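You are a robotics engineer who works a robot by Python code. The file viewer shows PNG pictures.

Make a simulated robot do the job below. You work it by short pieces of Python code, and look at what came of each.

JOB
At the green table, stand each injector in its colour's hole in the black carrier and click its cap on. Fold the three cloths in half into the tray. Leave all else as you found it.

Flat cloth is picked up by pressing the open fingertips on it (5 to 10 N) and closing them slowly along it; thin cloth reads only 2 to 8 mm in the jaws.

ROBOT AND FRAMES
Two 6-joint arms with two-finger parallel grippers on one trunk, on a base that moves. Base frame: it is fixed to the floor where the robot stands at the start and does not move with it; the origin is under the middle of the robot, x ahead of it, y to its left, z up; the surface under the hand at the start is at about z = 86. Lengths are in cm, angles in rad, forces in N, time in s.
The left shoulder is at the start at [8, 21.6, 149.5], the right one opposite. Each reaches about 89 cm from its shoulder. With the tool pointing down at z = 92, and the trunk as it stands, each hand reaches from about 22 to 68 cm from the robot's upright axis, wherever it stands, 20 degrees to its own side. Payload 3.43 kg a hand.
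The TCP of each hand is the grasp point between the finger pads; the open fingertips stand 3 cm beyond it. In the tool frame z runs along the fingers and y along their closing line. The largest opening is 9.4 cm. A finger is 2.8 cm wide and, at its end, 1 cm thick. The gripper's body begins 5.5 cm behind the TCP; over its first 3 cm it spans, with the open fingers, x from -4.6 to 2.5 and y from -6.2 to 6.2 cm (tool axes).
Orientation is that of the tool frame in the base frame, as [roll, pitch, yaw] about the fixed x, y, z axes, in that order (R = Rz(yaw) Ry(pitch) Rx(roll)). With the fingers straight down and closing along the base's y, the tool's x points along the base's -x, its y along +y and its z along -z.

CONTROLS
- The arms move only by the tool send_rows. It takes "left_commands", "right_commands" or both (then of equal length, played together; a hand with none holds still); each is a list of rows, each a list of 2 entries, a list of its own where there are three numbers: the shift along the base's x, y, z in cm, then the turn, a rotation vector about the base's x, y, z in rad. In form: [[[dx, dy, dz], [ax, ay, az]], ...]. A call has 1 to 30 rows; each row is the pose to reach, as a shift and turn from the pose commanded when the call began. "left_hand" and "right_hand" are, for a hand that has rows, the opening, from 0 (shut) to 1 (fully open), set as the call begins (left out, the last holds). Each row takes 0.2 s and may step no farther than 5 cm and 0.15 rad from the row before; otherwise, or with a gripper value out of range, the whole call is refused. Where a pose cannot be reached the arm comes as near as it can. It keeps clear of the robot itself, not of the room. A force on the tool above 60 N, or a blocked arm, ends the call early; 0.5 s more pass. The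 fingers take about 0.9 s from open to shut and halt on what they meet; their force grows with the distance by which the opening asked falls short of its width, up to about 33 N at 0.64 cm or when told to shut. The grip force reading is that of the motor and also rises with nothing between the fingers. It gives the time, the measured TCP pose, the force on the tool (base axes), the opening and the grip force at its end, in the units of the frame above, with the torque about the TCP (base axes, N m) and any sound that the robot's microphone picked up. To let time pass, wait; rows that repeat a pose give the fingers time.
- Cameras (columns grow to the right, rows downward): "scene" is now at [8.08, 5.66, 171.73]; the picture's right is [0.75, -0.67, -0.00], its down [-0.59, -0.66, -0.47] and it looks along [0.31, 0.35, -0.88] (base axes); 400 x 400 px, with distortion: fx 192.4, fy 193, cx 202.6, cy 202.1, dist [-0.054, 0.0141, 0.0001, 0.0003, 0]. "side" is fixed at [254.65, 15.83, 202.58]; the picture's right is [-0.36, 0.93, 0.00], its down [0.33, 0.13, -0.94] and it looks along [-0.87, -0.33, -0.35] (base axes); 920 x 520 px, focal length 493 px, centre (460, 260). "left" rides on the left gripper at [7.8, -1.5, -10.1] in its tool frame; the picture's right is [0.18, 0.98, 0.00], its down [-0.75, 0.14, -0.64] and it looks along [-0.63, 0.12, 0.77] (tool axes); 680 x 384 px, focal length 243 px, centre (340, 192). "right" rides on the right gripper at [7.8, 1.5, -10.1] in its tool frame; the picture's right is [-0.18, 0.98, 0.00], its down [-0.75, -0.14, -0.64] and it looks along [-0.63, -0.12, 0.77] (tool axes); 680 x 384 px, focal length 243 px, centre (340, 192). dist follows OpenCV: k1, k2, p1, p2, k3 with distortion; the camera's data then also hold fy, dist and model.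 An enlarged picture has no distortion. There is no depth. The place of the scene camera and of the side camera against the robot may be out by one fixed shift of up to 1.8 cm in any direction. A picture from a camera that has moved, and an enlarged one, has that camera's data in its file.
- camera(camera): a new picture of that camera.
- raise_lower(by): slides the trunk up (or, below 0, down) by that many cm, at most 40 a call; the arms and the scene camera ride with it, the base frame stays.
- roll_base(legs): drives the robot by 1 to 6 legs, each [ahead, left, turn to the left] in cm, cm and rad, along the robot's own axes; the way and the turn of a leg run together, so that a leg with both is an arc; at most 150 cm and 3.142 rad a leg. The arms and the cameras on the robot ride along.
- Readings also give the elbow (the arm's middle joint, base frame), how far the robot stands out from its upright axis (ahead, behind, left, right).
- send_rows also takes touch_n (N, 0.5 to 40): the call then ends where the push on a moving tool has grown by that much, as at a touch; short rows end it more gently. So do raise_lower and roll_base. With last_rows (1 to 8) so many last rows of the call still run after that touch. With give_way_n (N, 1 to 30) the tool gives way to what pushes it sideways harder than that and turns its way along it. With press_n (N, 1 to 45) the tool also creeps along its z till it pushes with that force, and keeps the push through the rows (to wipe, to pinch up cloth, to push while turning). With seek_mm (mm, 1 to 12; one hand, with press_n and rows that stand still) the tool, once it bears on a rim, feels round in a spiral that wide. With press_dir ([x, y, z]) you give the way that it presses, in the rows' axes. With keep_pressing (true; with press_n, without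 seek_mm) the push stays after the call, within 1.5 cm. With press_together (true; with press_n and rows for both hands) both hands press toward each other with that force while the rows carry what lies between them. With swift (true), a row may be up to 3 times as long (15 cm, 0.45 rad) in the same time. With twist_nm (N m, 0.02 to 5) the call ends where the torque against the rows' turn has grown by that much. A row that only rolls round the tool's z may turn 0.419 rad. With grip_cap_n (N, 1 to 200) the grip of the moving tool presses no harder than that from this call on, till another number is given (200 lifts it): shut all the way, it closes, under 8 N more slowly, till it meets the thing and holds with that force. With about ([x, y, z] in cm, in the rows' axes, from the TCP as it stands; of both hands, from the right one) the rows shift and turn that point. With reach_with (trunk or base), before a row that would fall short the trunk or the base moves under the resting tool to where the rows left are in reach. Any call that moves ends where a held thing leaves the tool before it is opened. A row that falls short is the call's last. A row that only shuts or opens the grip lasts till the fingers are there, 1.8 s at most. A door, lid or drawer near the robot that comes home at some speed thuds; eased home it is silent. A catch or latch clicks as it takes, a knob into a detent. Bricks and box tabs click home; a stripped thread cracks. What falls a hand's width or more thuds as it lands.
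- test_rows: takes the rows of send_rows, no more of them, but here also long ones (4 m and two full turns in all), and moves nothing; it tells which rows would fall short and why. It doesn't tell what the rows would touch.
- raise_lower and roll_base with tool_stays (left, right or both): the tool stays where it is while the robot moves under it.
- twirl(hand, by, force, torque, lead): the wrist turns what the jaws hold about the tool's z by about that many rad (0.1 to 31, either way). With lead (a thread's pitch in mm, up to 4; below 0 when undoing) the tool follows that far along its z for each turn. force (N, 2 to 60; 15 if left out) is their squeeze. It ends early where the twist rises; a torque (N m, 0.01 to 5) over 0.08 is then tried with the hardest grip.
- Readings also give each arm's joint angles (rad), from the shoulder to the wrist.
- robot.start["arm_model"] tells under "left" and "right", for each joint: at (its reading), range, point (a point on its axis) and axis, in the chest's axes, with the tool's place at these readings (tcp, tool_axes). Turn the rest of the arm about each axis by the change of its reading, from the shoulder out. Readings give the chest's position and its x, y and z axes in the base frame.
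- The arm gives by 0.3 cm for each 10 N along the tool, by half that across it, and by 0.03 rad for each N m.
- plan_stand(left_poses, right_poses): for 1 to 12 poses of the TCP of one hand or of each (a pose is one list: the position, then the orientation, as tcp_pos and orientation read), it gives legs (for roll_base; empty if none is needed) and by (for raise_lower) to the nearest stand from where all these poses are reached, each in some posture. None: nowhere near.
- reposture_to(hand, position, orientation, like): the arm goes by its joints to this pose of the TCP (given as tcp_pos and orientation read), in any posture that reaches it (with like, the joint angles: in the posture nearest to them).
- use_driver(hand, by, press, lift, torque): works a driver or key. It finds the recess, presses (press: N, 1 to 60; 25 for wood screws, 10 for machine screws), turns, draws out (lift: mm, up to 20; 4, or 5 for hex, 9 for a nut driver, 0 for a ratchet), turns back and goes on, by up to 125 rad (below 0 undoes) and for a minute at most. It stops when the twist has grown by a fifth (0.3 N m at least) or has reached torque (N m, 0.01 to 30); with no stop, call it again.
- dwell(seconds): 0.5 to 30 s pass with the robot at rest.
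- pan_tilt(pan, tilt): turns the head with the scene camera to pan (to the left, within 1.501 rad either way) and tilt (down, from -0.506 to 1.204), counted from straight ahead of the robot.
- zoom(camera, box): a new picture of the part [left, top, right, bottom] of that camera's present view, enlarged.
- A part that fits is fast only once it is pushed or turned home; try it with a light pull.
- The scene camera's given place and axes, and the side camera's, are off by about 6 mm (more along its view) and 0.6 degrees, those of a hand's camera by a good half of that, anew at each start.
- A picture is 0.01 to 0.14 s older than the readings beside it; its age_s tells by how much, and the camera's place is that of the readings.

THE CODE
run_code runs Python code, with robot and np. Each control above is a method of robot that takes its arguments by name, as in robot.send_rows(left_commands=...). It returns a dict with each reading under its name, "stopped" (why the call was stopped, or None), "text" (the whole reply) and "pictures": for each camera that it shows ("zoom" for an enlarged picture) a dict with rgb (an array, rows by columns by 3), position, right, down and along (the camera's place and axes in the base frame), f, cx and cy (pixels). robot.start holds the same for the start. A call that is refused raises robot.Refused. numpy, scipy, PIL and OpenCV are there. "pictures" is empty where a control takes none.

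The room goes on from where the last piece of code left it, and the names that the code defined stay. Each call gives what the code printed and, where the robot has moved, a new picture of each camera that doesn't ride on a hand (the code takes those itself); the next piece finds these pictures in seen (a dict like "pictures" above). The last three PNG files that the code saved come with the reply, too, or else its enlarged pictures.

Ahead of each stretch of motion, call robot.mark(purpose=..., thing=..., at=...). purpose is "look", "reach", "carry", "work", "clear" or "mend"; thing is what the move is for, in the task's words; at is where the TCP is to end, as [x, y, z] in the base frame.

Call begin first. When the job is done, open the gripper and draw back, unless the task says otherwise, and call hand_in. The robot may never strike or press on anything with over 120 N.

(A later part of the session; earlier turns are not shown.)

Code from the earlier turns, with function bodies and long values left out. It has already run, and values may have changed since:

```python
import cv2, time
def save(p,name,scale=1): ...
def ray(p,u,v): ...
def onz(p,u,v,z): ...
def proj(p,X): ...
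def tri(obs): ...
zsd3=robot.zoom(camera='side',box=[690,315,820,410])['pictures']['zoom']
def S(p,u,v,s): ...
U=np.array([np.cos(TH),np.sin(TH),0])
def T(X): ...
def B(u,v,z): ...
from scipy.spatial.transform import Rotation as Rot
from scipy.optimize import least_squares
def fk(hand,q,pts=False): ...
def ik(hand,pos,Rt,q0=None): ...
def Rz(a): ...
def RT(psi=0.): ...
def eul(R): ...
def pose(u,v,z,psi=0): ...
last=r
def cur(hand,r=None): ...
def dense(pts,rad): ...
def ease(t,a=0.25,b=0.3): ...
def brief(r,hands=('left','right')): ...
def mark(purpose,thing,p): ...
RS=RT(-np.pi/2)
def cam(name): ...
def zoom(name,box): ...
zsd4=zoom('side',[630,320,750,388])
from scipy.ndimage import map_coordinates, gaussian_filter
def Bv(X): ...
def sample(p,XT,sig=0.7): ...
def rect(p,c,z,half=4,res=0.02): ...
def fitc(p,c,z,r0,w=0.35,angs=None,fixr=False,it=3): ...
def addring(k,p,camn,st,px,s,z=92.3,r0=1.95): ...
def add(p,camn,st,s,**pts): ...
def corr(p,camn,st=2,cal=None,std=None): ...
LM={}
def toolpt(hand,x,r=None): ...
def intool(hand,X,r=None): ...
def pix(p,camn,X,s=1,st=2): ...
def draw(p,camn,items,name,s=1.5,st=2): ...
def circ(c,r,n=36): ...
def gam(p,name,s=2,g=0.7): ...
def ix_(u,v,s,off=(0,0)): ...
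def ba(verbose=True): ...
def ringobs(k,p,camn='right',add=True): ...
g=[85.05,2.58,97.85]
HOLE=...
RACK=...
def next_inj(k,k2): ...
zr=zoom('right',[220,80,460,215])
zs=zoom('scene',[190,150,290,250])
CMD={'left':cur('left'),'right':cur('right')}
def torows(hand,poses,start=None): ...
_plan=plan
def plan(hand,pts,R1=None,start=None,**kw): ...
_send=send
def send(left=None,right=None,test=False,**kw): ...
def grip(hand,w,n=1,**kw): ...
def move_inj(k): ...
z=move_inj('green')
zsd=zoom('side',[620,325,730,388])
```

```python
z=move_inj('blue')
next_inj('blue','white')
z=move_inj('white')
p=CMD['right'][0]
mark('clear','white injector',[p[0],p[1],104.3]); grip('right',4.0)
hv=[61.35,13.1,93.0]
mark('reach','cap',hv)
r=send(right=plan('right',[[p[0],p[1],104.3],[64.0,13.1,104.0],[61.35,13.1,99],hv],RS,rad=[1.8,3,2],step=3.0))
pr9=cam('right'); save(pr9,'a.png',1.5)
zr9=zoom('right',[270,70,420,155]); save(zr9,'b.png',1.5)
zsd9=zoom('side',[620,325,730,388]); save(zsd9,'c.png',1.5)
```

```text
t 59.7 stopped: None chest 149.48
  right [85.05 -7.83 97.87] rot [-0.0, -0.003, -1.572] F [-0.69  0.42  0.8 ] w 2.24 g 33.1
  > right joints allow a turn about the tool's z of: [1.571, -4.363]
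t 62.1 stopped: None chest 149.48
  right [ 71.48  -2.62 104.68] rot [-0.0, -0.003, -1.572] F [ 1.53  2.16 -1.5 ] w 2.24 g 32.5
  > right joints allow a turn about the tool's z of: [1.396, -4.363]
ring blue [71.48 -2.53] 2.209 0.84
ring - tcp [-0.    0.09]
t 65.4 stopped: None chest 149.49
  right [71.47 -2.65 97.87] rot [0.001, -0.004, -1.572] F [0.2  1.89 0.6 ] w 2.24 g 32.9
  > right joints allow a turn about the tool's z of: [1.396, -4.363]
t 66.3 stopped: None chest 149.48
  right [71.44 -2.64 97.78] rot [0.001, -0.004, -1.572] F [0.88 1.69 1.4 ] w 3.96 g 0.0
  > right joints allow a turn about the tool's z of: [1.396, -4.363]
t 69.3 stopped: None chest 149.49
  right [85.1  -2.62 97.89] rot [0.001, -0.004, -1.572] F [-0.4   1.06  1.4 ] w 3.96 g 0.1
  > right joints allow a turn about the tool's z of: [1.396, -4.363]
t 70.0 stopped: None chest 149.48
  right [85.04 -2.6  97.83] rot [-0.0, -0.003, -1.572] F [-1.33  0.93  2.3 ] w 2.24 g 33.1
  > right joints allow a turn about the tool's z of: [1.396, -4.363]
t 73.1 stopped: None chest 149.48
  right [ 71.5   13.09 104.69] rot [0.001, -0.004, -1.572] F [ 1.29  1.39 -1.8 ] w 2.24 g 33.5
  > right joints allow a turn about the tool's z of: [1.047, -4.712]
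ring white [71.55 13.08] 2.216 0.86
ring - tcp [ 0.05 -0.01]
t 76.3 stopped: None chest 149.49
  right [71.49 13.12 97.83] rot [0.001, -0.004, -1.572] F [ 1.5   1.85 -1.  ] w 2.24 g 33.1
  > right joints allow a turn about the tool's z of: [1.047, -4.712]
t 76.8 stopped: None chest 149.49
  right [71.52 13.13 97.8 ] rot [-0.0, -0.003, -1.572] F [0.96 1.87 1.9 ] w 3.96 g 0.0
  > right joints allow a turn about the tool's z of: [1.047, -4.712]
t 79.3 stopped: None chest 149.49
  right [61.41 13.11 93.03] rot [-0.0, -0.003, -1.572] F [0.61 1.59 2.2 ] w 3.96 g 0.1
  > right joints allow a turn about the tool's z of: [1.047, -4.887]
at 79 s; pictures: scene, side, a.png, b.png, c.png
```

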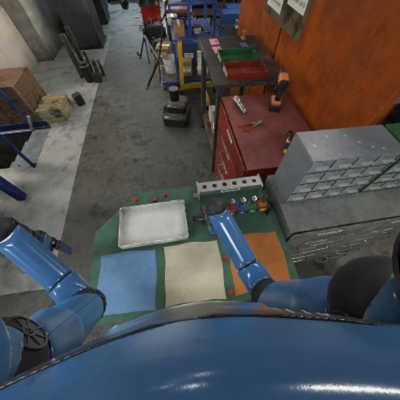

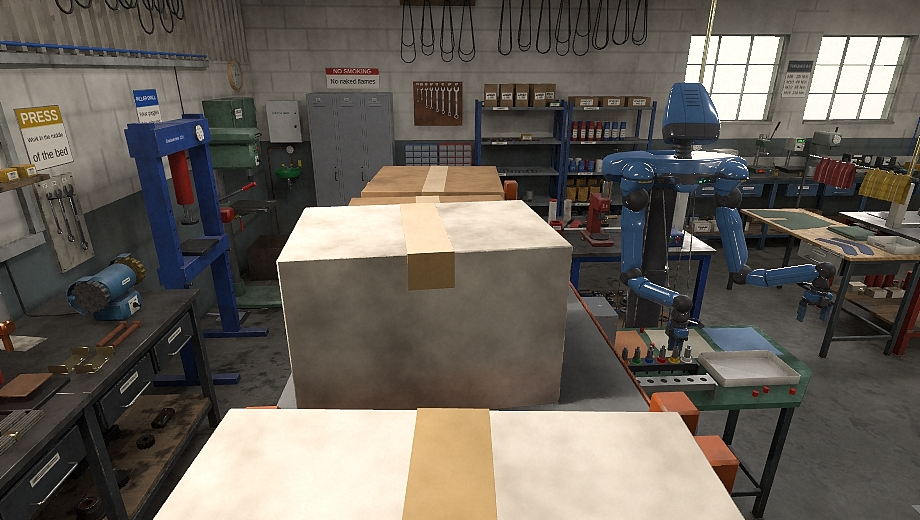

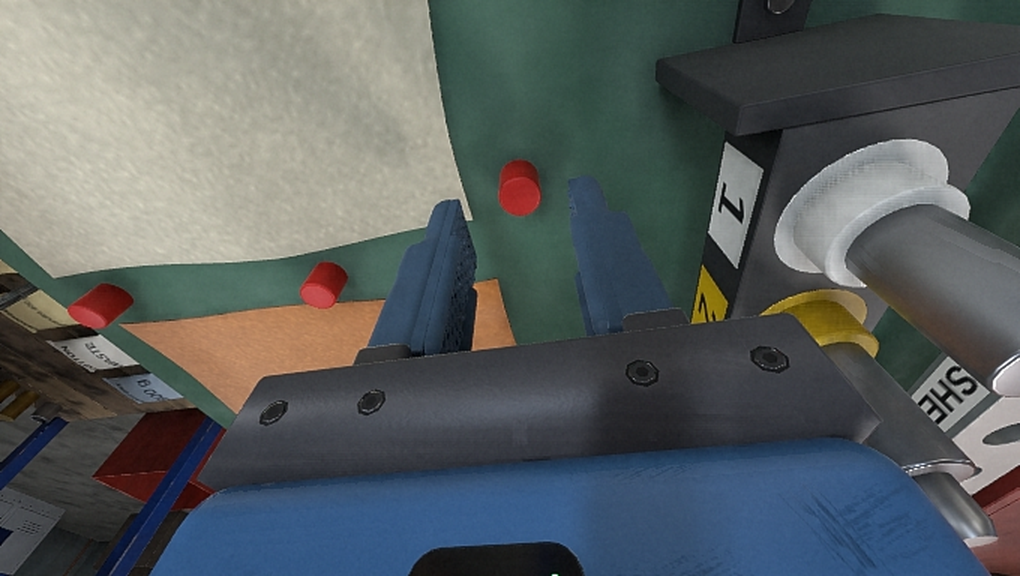

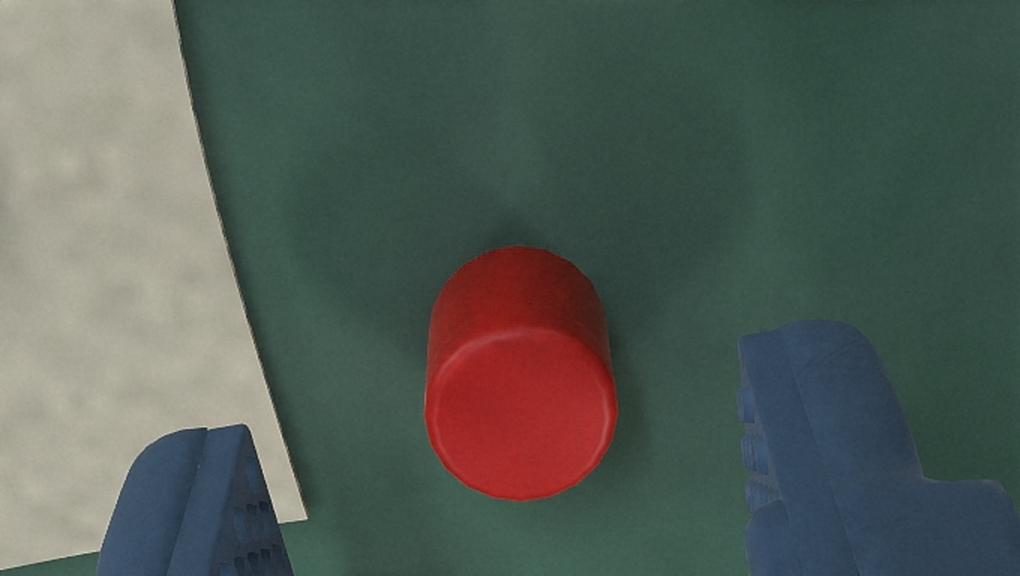

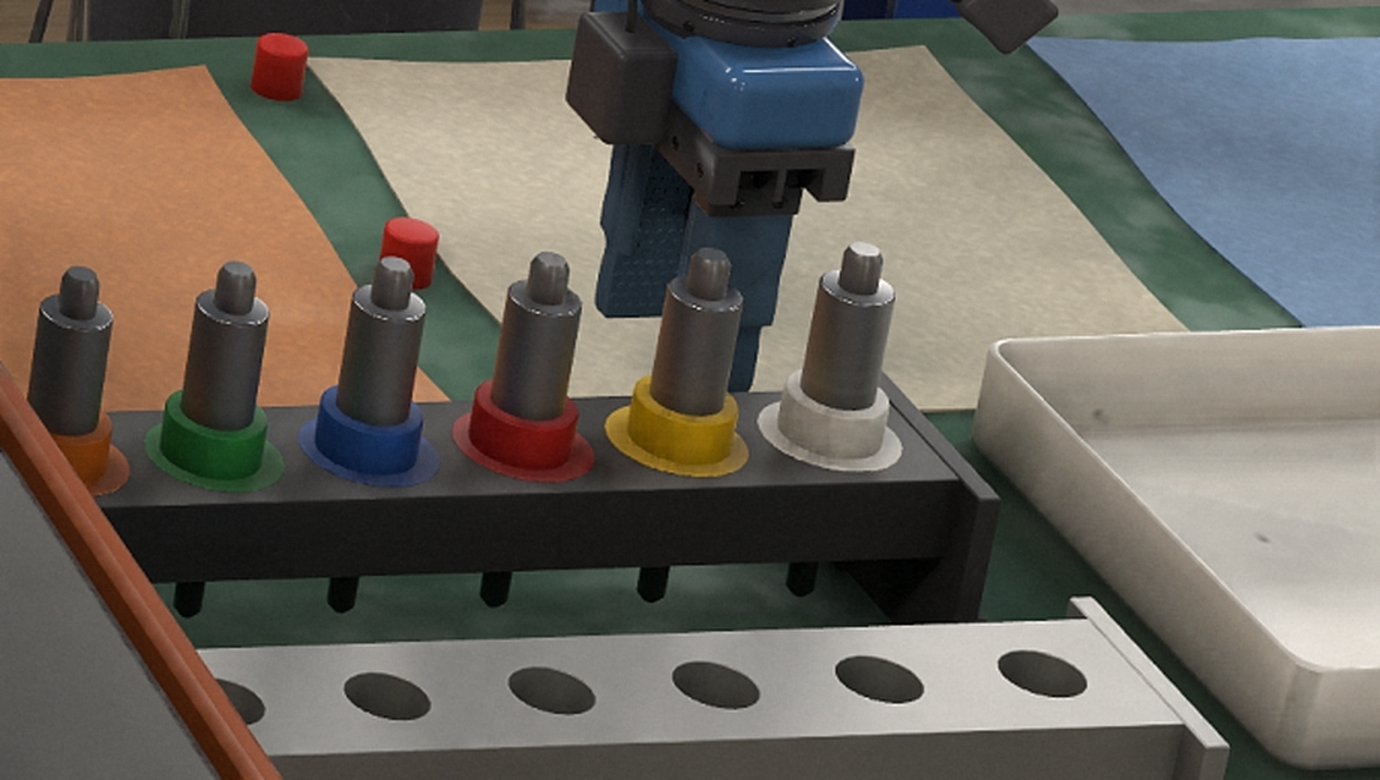

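```python
def redmask(p):
    im=gaussian_filter(np.asarray(p['rgb'],float),(1,1,0)); return (im[...,0]-np.maximum(im[...,1],im[...,2]))/(im[...,0]+20)
def contour(p,seed,th=0.25):
    m=(redmask(p)>th).astype(np.uint8); n,lab=cv2.connectedComponents(m); l=lab[int(round(seed[1])),int(round(seed[0]))]
    assert l>0
    cs,_=cv2.findContours((lab==l).astype(np.uint8),cv2.RETR_EXTERNAL,cv2.CHAIN_APPROX_NONE); return max(cs,key=len)[:,0,:].astype(float)
def cylhull(q,c,z0,z1,r,e=0.06):
    P=proj(q,np.r_[circ([c[0],c[1],z0],r,48),circ([c[0],c[1],z1-e],r,48),circ([c[0],c[1],z1],r-e,48)])
    return cv2.convexHull(P.astype(np.float32))
def sdist(h,pts):
    h=h[:,0,:].astype(float); a=h; b=np.roll(h,-1,0); n=np.stack([(b-a)[:,1],-(b-a)[:,0]],-1); n/=np.linalg.norm(n,axis=1,keepdims=True)+1e-12
    if ((h.mean(0)-a)*n).sum(1).mean()>0: n=-n
    return ((pts[:,None,:]-a[None])*n[None]).sum(-1).max(1)
def fitcap(p,camn,c0,z0=86.0,H=1.8,r=0.88,free=()):
    q=corr(p,camn); C=contour(p,proj(q,B(c0[0],c0[1],z0+H*0.6)))
    def un(x):
        d=dict(z0=z0,H=H,r=r); d.update(dict(zip(free,x[2:]))); return d
    def f(x):
        d=un(x); return sdist(cylhull(q,x[:2],d['z0'],d['z0']+d['H'],d['r']),C)+0.5
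    x0=[c0[0],c0[1]]+[dict(z0=z0,H=H,r=r)[k] for k in free]
    s=least_squares(f,x0,diff_step=None,x_scale=0.1,loss='soft_l1',jac=lambda x:np.stack([(f(x+0.01*e)-f(x-0.01*e))/0.02 for e in np.eye(len(x))],-1))
    return s.x,float(np.sqrt(np.mean(s.fun**2)))
for z0 in (85.9,86.0,86.1): print(z0,fitcap(zr9,'right',LM['capC'],z0=z0,free=('H','r')))
print('B',fitcap(pr9,'right',LM['capB'],free=('H','r')),'A',fitcap(pr9,'right',LM['capA'],free=('H','r')))
for k in 'AB': print(k,fitcap(zsd4,'side',LM['cap'+k],free=('H','r')))
for k in 'DEF': print(k,fitcap(zsd3,'side',LM['cap'+k],free=('H','r')))
for k,px in dict(orange=(80,274),green=(237,269),blue=(394,264),red=(550,259),yellow=(711,255),white=(863,249)).items():
    q=corr(zsd9,'side'); o,d=ray(q,*ix_(*px,1.5)); t=(HOLE[k][0]-o@U)/(d@U); print(k,T(o+t*d),HOLE[k])
```

```text
85.9 (array([61.45, 13.02,  2.01,  0.95]), 0.582415855977614)
86.0 (array([61.46, 13.07,  2.  ,  0.95]), 0.5824152928230436)
86.1 (array([61.46, 13.11,  1.99,  0.94]), 0.5823858742461373)
B (array([47.08,  7.35,  7.18,  2.93]), 18.508067593722586) A (array([35.49, 10.29,  2.05,  0.97]), 0.5406092883363984)
A (array([35.57, 10.16,  2.1 ,  0.96]), 0.40344206757147255)
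B (array([49.58,  9.16,  2.  ,  0.95]), 0.31159617192470423)
D (array([87.3 , 33.66,  2.03,  0.96]), 0.33336648897300114)
E (array([85.22, 39.33,  2.08,  0.97]), 0.34242655718799836)
F (array([86.92, 49.03,  2.04,  0.96]), 0.29216597833285857)
orange [ 71.38 -13.22  99.92] (71.38, -13.14)
green [71.41 -7.99 99.93] (71.41, -7.89)
blue [71.43 -2.75 99.94] (71.43, -2.65)
red [71.46  2.47 99.95] (71.46, 2.59)
yellow [71.47  7.89 99.91] (71.47, 7.84)
white [71.47 13.02 99.95] (71.47, 13.08)
at 79 s; pictures: none, as the robot has not moved
```

```python
g=[61.43,13.05,89.45]
mark('reach','cap',g)
send(right=plan('right',[g],RS,step=1.5))
zc0=zoom('right',[270,85,420,170]); print(fitcap(zc0,'right',g,H=2.0,r=0.95,free=('z0',)))
r=grip('right',0)
zc1=zoom('right',[270,85,420,170]); save(zc1,'a.png',1.5)
assert 1.6<r['right_grip_width']<2.1
h=HOLE['blue']; hov=[h[0],h[1],103.9]
P=plan('right',[[61.43,13.05,96],[64.5,3,103.0],[67.6,-1.5,104.0],hov],RS,rad=[3,3,2],step=3.0)
t=robot.test_rows(right_commands=torows('right',P)); print(t['text']); assert 'every row' in t['text']
mark('carry','cap',hov)
send(right=P)
zc2_=zoom('right',[270,70,420,155]); save(zc2_,'b.png',1.5)
zsd=zoom('side',[625,330,695,370]); save(zsd,'c.png',1.2)
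```

```text
t 80.4 stopped: None chest 149.48
  right [61.41 13.04 89.47] rot [-0.0, -0.003, -1.572] F [0.37 0.82 0.7 ] w 3.96 g 0.1
  > right joints allow a turn about the tool's z of: [1.047, -4.887]
(array([61.42, 12.9 , 85.63]), 3.595904477954866)
t 81.2 stopped: None chest 149.48
  right [61.44 13.05 89.45] rot [-0.0, -0.003, -1.572] F [-0.41  0.3   0.5 ] w 1.78 g 33.0
  > right joints allow a turn about the tool's z of: [1.047, -4.887]
every row is in reach
t 84.2 stopped: None chest 149.48
  right [ 71.47  -2.67 103.89] rot [-0.002, -0.001, -1.572] F [0.05 1.08 2.7 ] w 1.78 g 33.1
  > right joints allow a turn about the tool's z of: [1.396, -4.363]
at 84 s; pictures: scene, side, a.png, b.png, c.png
```

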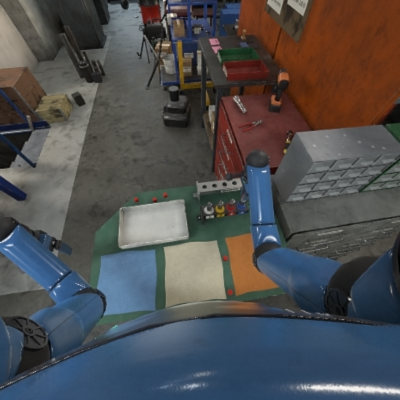

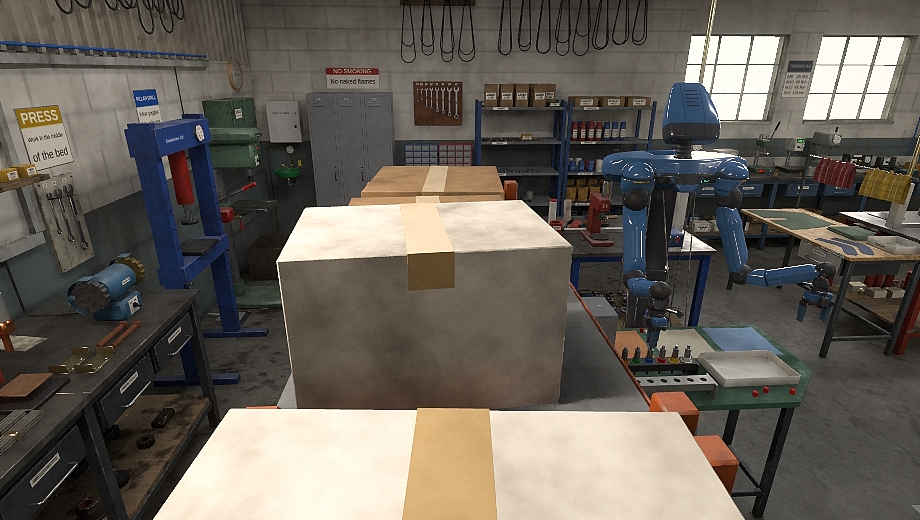

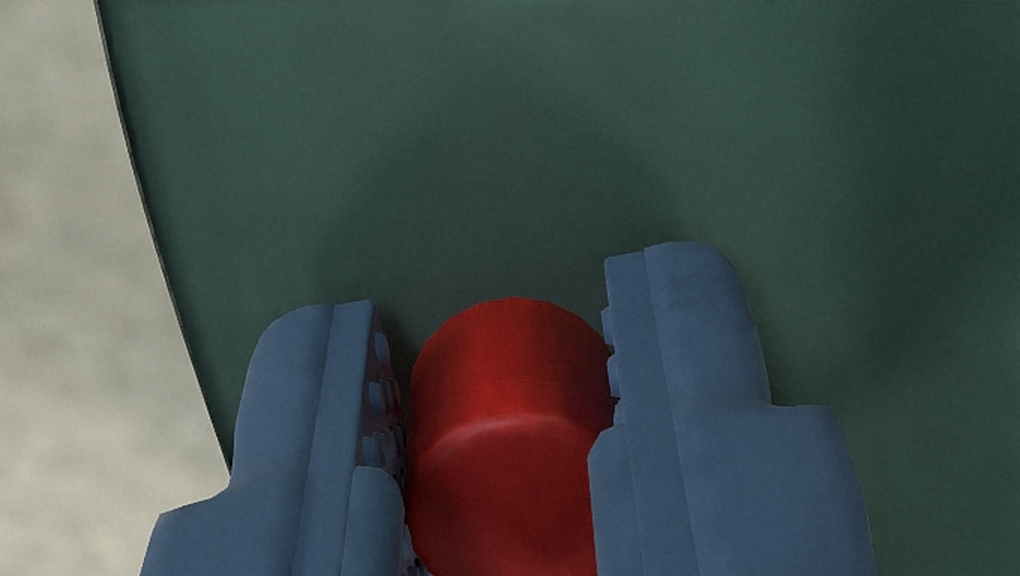

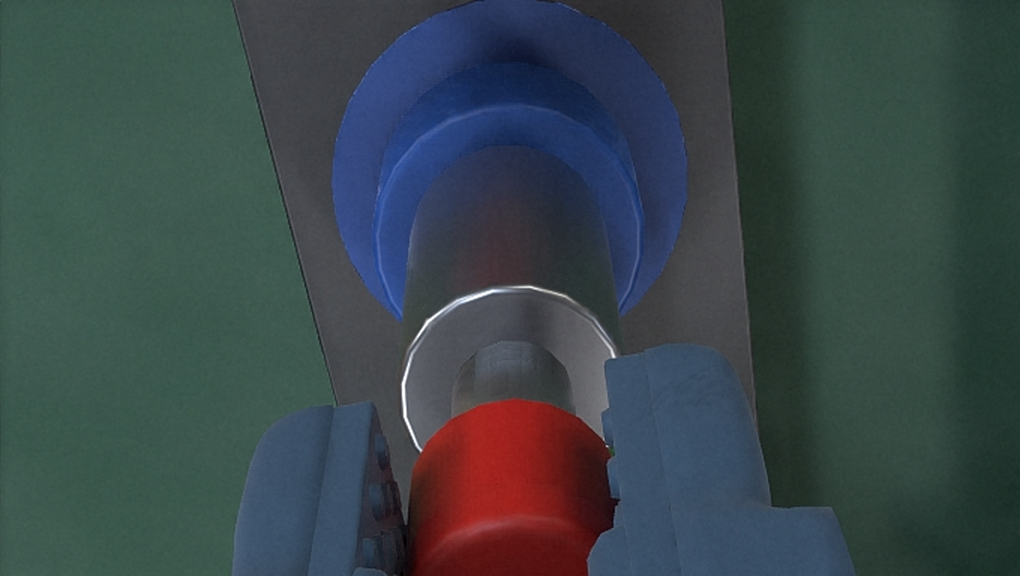

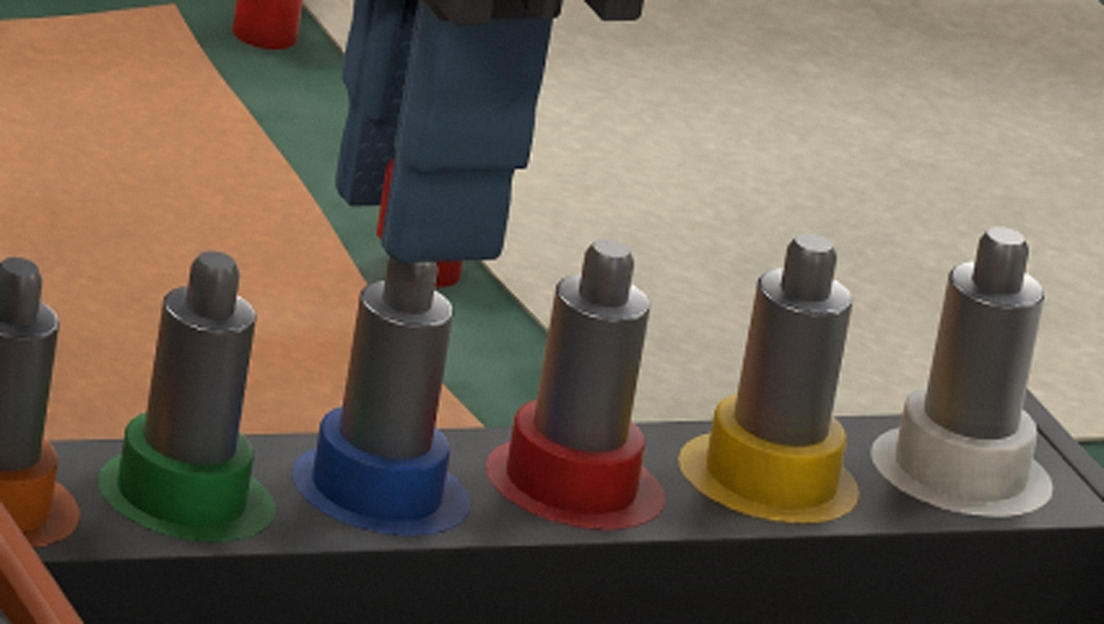

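```python
def camdir(q,c): 
    d=T(q['position'])[:2]-np.array(c[:2]); return np.arctan2(d[1],d[0])
def fit_rim(p,camn,c,z=98.42,span=85):
    q=corr(p,camn); a=camdir(q,c)+np.deg2rad(np.linspace(-span,span,60)); c=np.array(c[:2],float); r0=1.085
    for w in (0.3,0.15):
        rr=np.linspace(r0-w,r0+w,61)
        G=np.stack([c[0]+np.cos(a)[:,None]*rr,c[1]+np.sin(a)[:,None]*rr,np.full((len(a),61),z)],-1)
        I=np.nan_to_num(sample(q,G).min(-1)); D=gaussian_filter(I,(0,1.0))-gaussian_filter(I,(0,0.08/(2*w/60)))
        j=D.argmax(1); P=np.stack([c[0]+np.cos(a)*rr[j],c[1]+np.sin(a)*rr[j]],-1)
        f=least_squares(lambda x:np.linalg.norm(P-x,axis=1)-r0,c,loss='cauchy',f_scale=0.02); c=f.x
    return c,float(np.mean(np.abs(f.fun)<0.03))
def fit_held(p,camn,c,z,span=55):
    q=corr(p,camn); a=camdir(q,c)+np.deg2rad(np.linspace(-span,span,50)); c=np.array(c[:2],float); r0=0.95
    for w in (0.35,0.15):
        rr=np.linspace(r0-w,r0+w,61)
        G=np.stack([c[0]+np.cos(a)[:,None]*rr,c[1]+np.sin(a)[:,None]*rr,np.full((len(a),61),z)],-1)
        I=np.nan_to_num(sample(q,G)); m=(I[...,0]-np.maximum(I[...,1],I[...,2]))/(I[...,0]+20); D=-np.diff(gaussian_filter(m,(0,1.5)),axis=1)
        j=D.argmax(1); re=(rr[j]+rr[j+1])/2; P=np.stack([c[0]+np.cos(a)*re,c[1]+np.sin(a)*re],-1)
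        f=least_squares(lambda x:np.linalg.norm(P-x,axis=1)-r0,c,loss='cauchy',f_scale=0.02); c=f.x
    return c,float(np.mean(np.abs(f.fun)<0.03))
p=cur('right')[0]
print('on table',fit_held(zc1,'right',[61.44,13.05],86.0))
cc=fit_held(zc2_,'right',p,p[2]-3.45); cs=fit_rim(zc2_,'right',p); print(p,cc,cs,cs[0]-cc[0])
draw(zc2_,'right',[circ([*cc[0],p[2]-3.45],.95),circ([*cs[0],98.42],1.085),circ([*cs[0],98.42],.6),circ([*cs[0],94.45],1.6),circ([*cs[0],92.95],1.6)],'a.png',2)
```

```text
on table (array([61.4 , 13.04]), 1.0)
[ 71.47  -2.67 103.89] (array([71.42, -2.69]), 1.0) (array([71.44, -2.64]), 0.85) [0.01 0.05]
at 84 s; pictures: a.png
```

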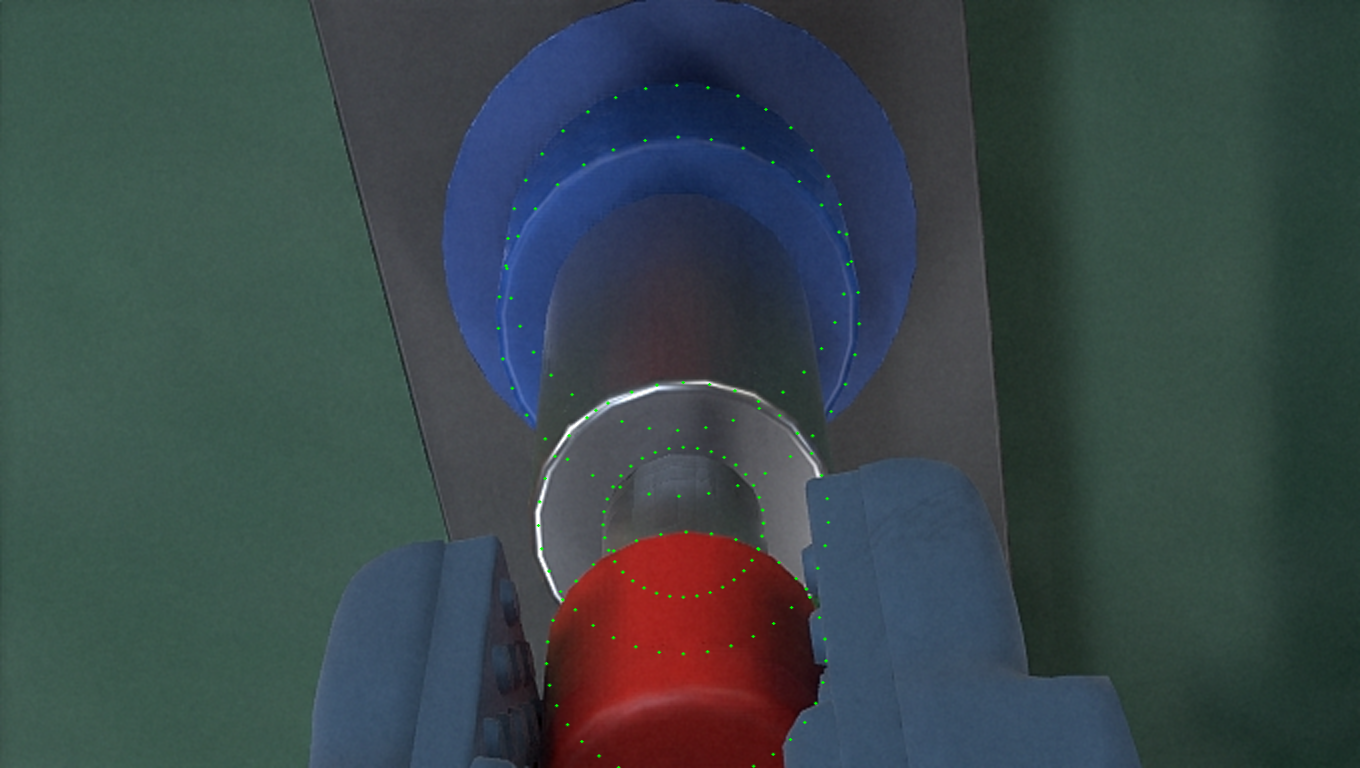

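```python
c=CMD['right'][0].copy(); e=[c[0]+0.01,c[1]+0.03,101.75]
mark('work','cap',e)
r=send(right=plan('right',[e],RS,n=5),touch_n=8)
z=zoom('right',[270,70,420,155]); save(z,'a.png',1.5)
zsd=zoom('side',[625,330,695,370]); save(zsd,'c.png',1.2)
```

```text
t 85.5 stopped: None chest 149.5
  right [ 71.47  -2.64 102.11] rot [0.002, -0.008, -1.572] F [1.96 0.21 8.8 ] w 1.78 g 33.2
  > right joints allow a turn about the tool's z of: [1.396, -4.363]
at 86 s; pictures: scene, side, a.png, c.png
```

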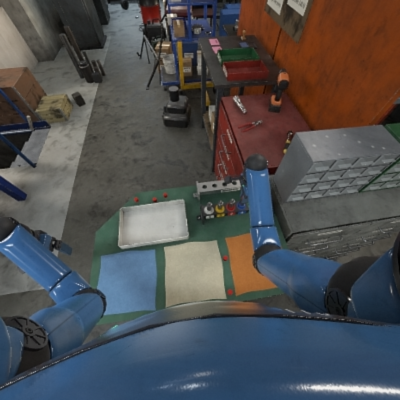

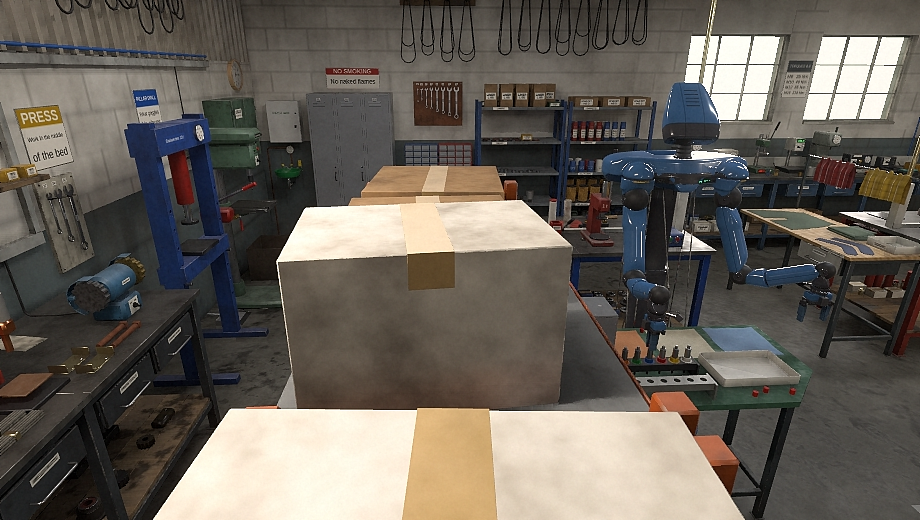

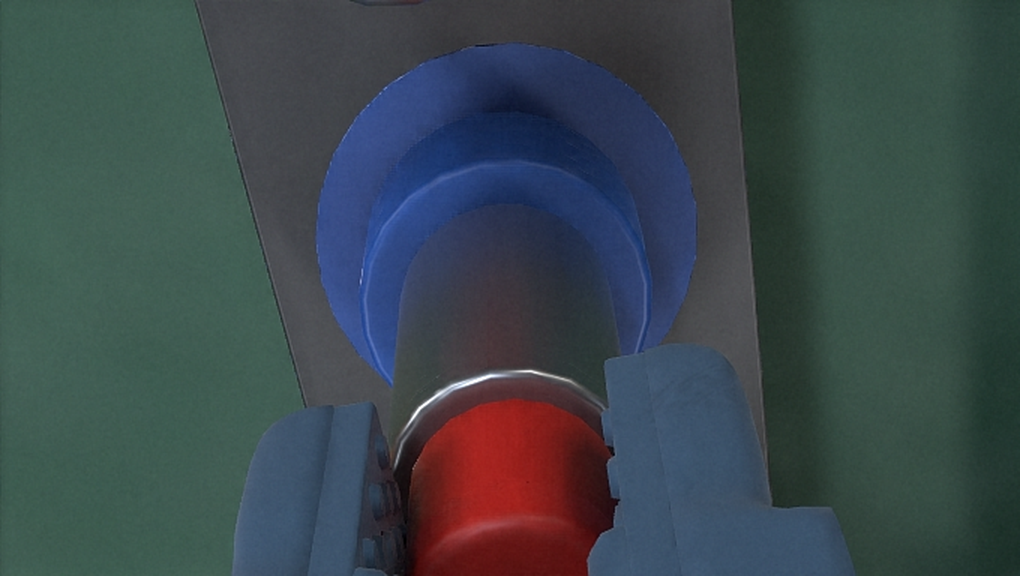

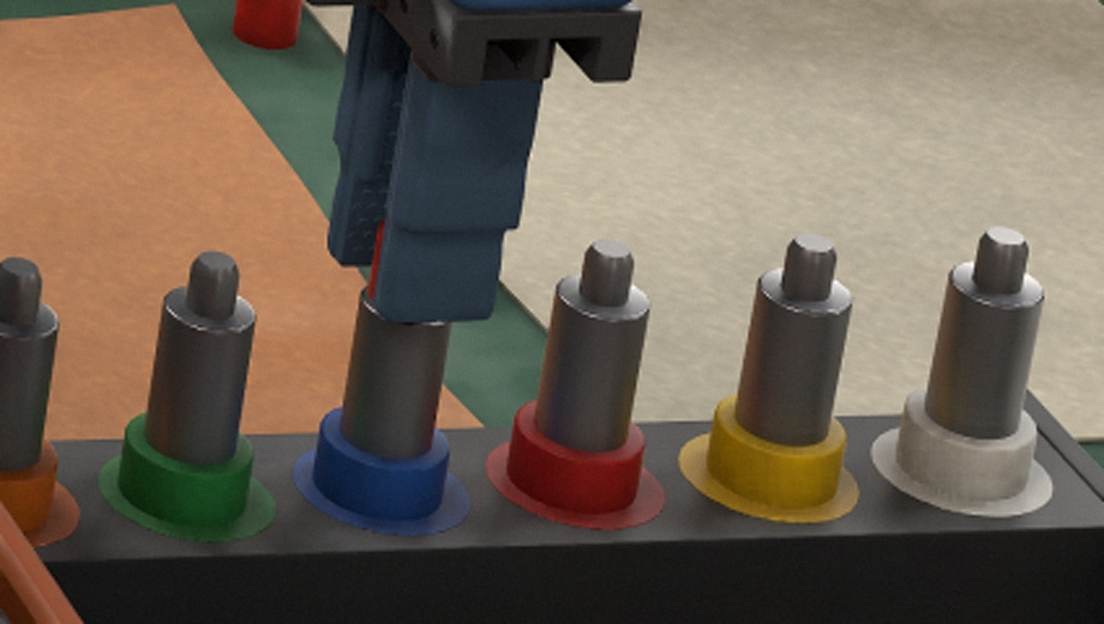

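```python
r=send(right=[CMD['right']]*5,press_n=22)
print(r['text'])
z=zoom('right',[270,70,420,155]); save(z,'a.png',1.5)
```

```text
t 86.7 stopped: None chest 149.49
  right [ 71.47  -2.62 102.01] rot [0.001, -0.009, -1.572] F [-1.67  0.43 21.1 ] w 1.78 g 32.8
  > right joints allow a turn about the tool's z of: [1.396, -4.363]
  > heard: snap
clock: 86.7
left_tcp_pos: [21.24, 91.93, 104.85]
left_orientation: [3.14, 0.005, -2.719]
left_ft_force: [-0.2, -0.5, -1.4]
left_mean force: [-0.27, -0.41, -1.38]
left_torque: [-0.06, -0.15, 0.04]
left_grip_width: 9.41
left_grasp_force: 0.1
left_joint angles: [0.771, 0.232, 0.0, 1.78, 0.0, -2.009, -0.771]
left_elbow: [10.3, 63.7, 115.1]
right_tcp_pos: [66.17, 27.14, 102.01]
right_orientation: [3.135, 0.005, 1.995]
right_ft_force: [-1.7, -0.3, 21.1]
right_mean force: [-1.16, 0.16, 17.92]
right_torque: [-0.25, 0.03, 0.31]
right_grip_width: 1.78
right_grasp_force: 32.8
right_joint angles: [0.106, 0.281, 0.0, 1.618, -0.003, -1.892, 1.461]
right_elbow: [36.5, 17.5, 115.7]
right joints allow a turn about the tool's z of: [1.396, -4.363]
trunk travel left (down, up): [-82.6, 1.4]
robot x, y, heading: [7.69, 29.48, 0.423]
stands out: [57.0, 39.0, 57.0, 37.0]
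chest position: [7.17, 29.62, 149.49]
chest axes: [[0.9119, 0.4105, 0.002], [-0.4105, 0.9119, -0.0008], [-0.0021, -0.0001, 1.0]]
head pan, tilt: [-0.152, 1.049]
heard: snap
at 87 s; pictures: scene, side, a.png
```

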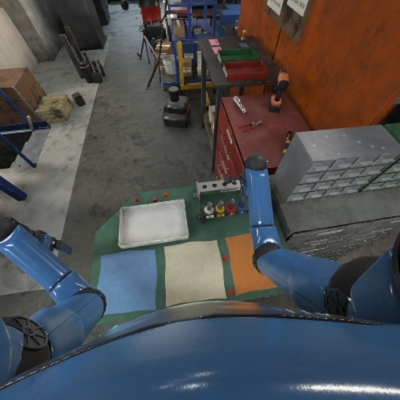

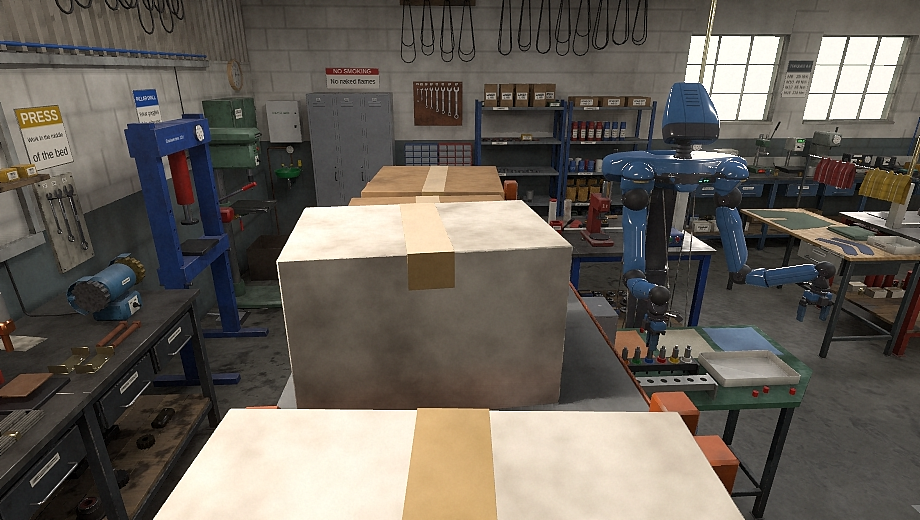

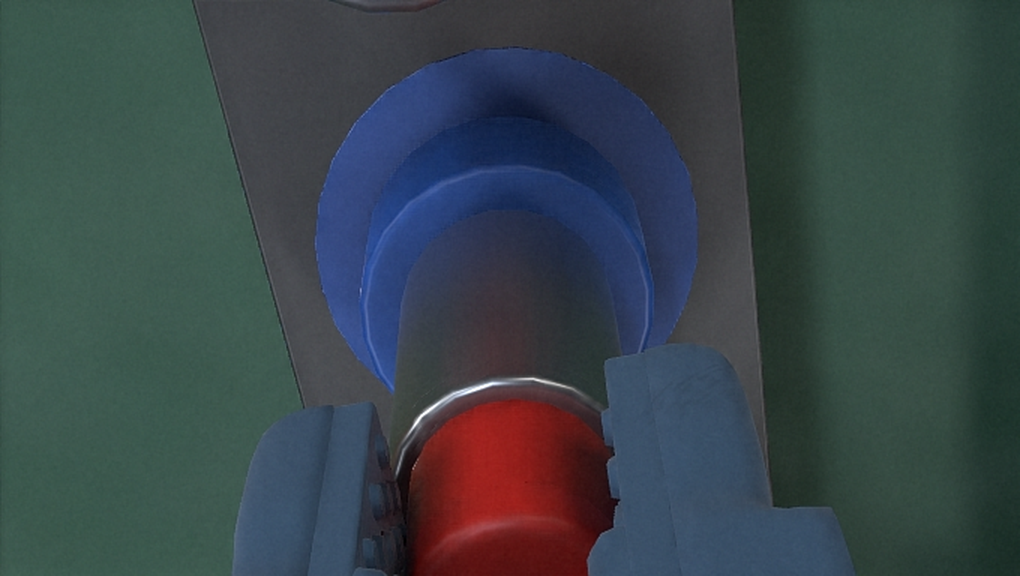

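```python
rr=robot.camera(camera='right'); print({k:v for k,v in rr.items() if k not in('pictures','text')})
z_home=z; r_home=last
c=CMD['right'][0].copy()
mark('work','cap',[c[0],c[1],c[2]+0.4])
r=send(right=plan('right',[[c[0],c[1],c[2]+0.7]],RS,n=2))
z=zoom('right',[270,70,420,155]); save(z,'a.png',1.5)
```

```text
{'stopped': None, 'taken': ''}
t 87.4 stopped: None chest 149.46
  right [ 71.48  -2.65 102.01] rot [0.004, -0.001, -1.572] F [-0.46  1.64  9.  ] w 1.78 g 33.4
  > right joints allow a turn about the tool's z of: [1.396, -4.363]
at 87 s; pictures: scene, side, a.png
```

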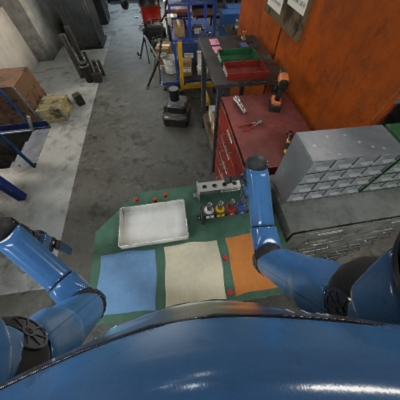

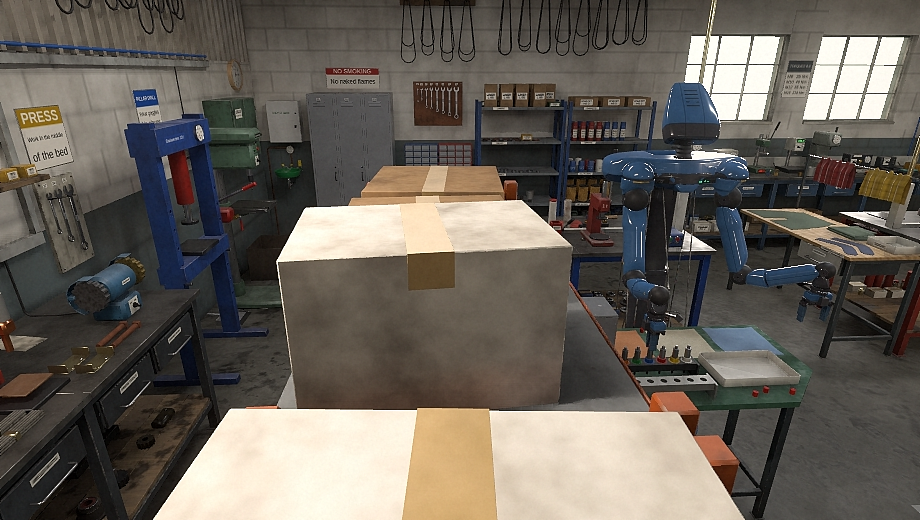

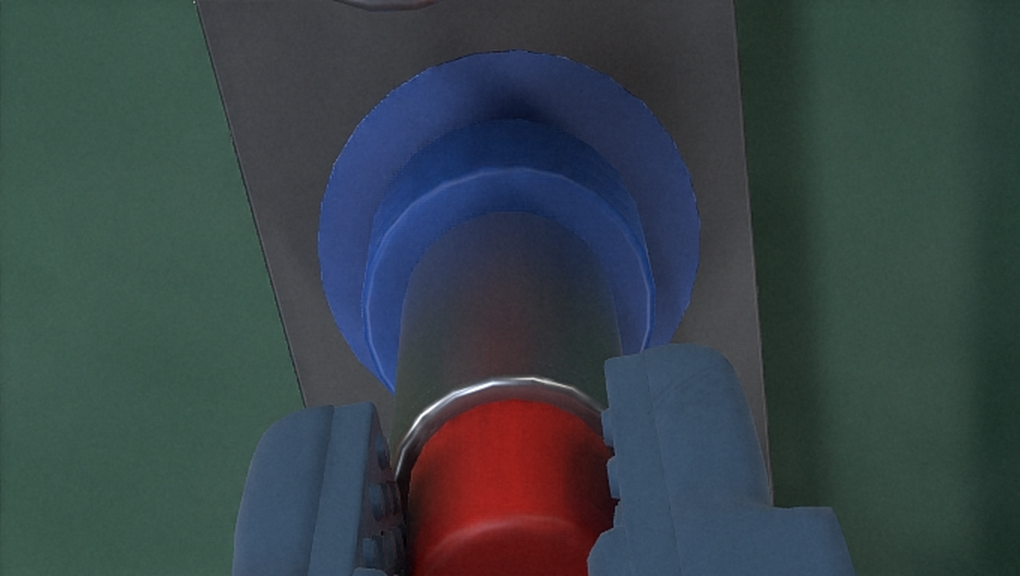

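```python
c=CMD['right'][0].copy()
r=send(right=plan('right',[[c[0],c[1],c[2]+0.85]],RS,n=2))
z=zoom('right',[270,70,420,155]); save(z,'a.png',1.5)
zsd=zoom('side',[625,330,695,370]); save(zsd,'c.png',1.2)
```

```text
t 88.2 stopped: None chest 149.48
  right [ 71.45  -2.63 102.49] rot [0.002, 0.001, -1.563] F [ 0.55  0.74 -2.5 ] w 1.78 g 32.5
  > right joints allow a turn about the tool's z of: [1.396, -4.363]
at 88 s; pictures: scene, side, a.png, c.png
```

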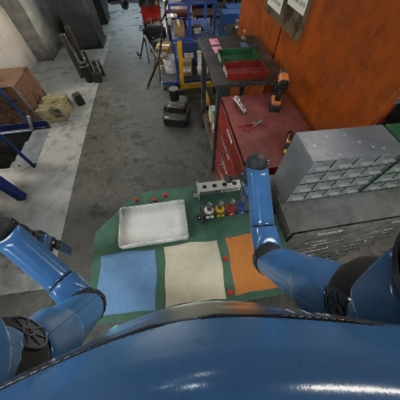

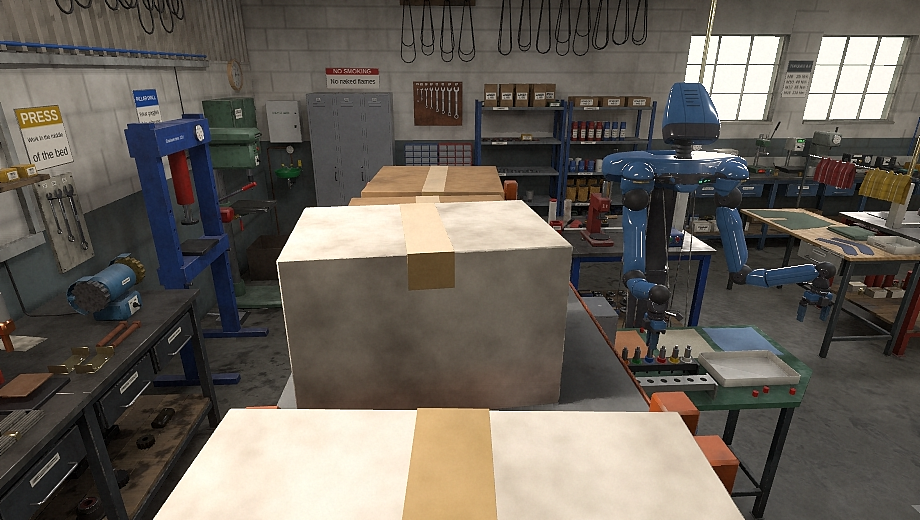

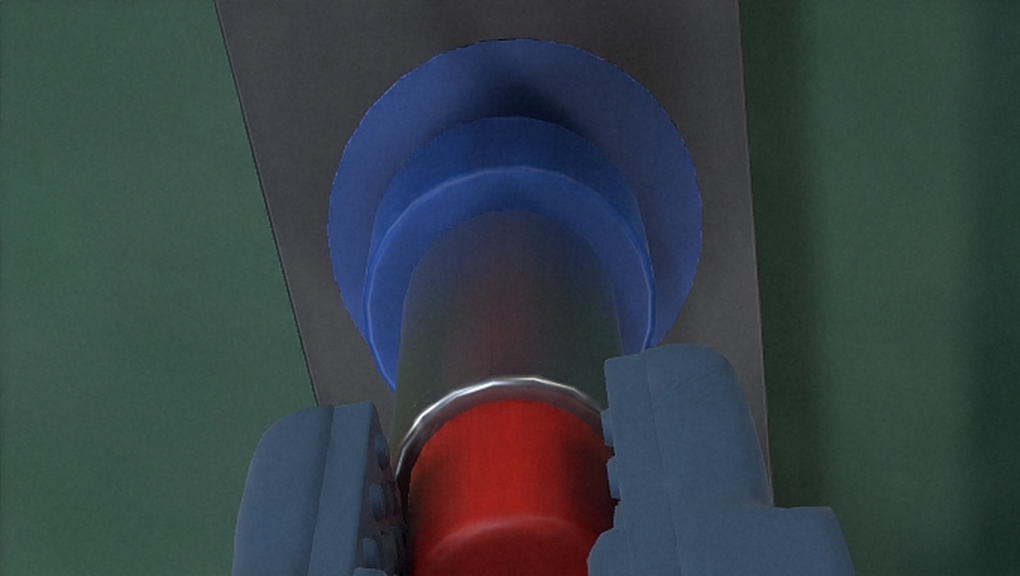

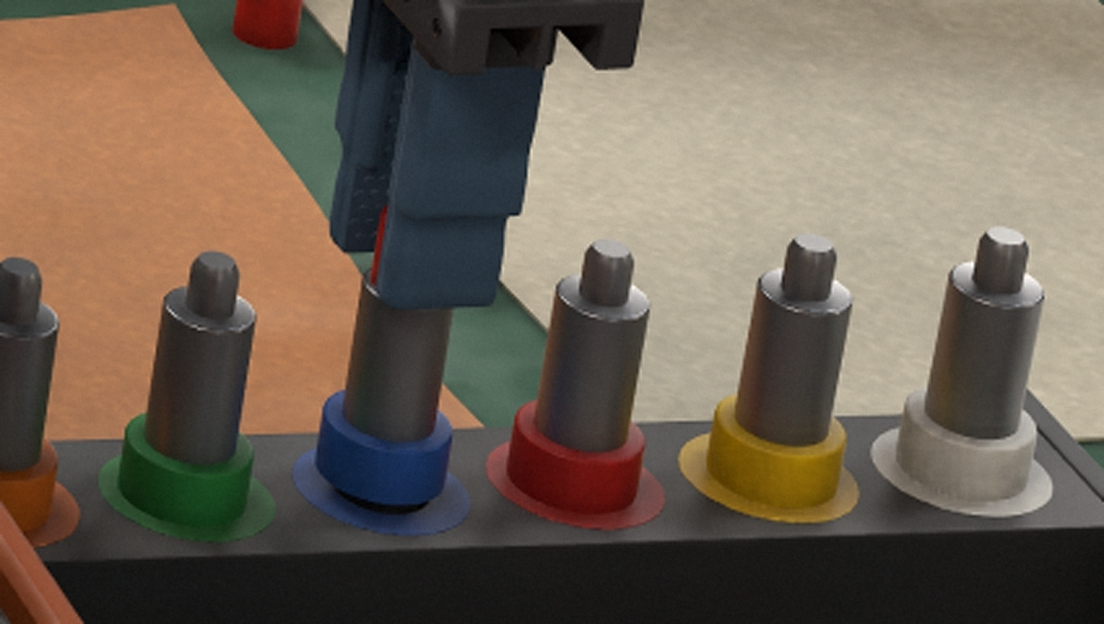

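```python
CMD['right']=cur('right')
c=CMD['right'][0].copy()
send(right=plan('right',[[c[0],c[1],101.95]],RS,n=2))
mark('clear','cap',[c[0],c[1],104.0]); grip('right',3.6)
def checked(hand,P):
    t=robot.test_rows(**{hand+'_commands':torows(hand,P)}); assert 'every row' in t['text'],t['text']; return P
g=[49.5,9.28,89.45]
mark('reach','cap',g)
send(right=checked('right',plan('right',[[c[0],c[1],104.2],[66.5,-0.5,103.6],[49.5,9.28,95],g],RS,rad=[1.0,2,3.5],step=3.2)))
z=zoom('right',[270,85,420,190]); save(z,'a.png',1.2); print(fitcap(z,'right',g,H=2.0,r=0.95))
zsd=zoom('side',[625,330,695,370]); save(zsd,'c.png',1.2)
```

```text
t 89.1 stopped: None chest 149.49
  right [ 71.5   -2.63 102.02] rot [-0.0, 0.005, -1.572] F [1.03 1.07 1.4 ] w 1.78 g 32.4
  > right joints allow a turn about the tool's z of: [1.396, -4.363]
t 89.8 stopped: None chest 149.48
  right [ 71.41  -2.6  101.99] rot [-0.001, 0.004, -1.572] F [0.96 0.66 1.2 ] w 3.56 g 0.0
  > right joints allow a turn about the tool's z of: [1.396, -4.363]
t 93.1 stopped: None chest 149.49
  right [49.5   9.28 89.5 ] rot [-0.0, 0.005, -1.572] F [2.77 1.27 1.  ] w 3.56 g 0.0
  > right joints allow a turn about the tool's z of: [1.047, -4.887]
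(array([49.49,  8.36]), 37.157932481859085)
at 93 s; pictures: scene, side, a.png, c.png
```

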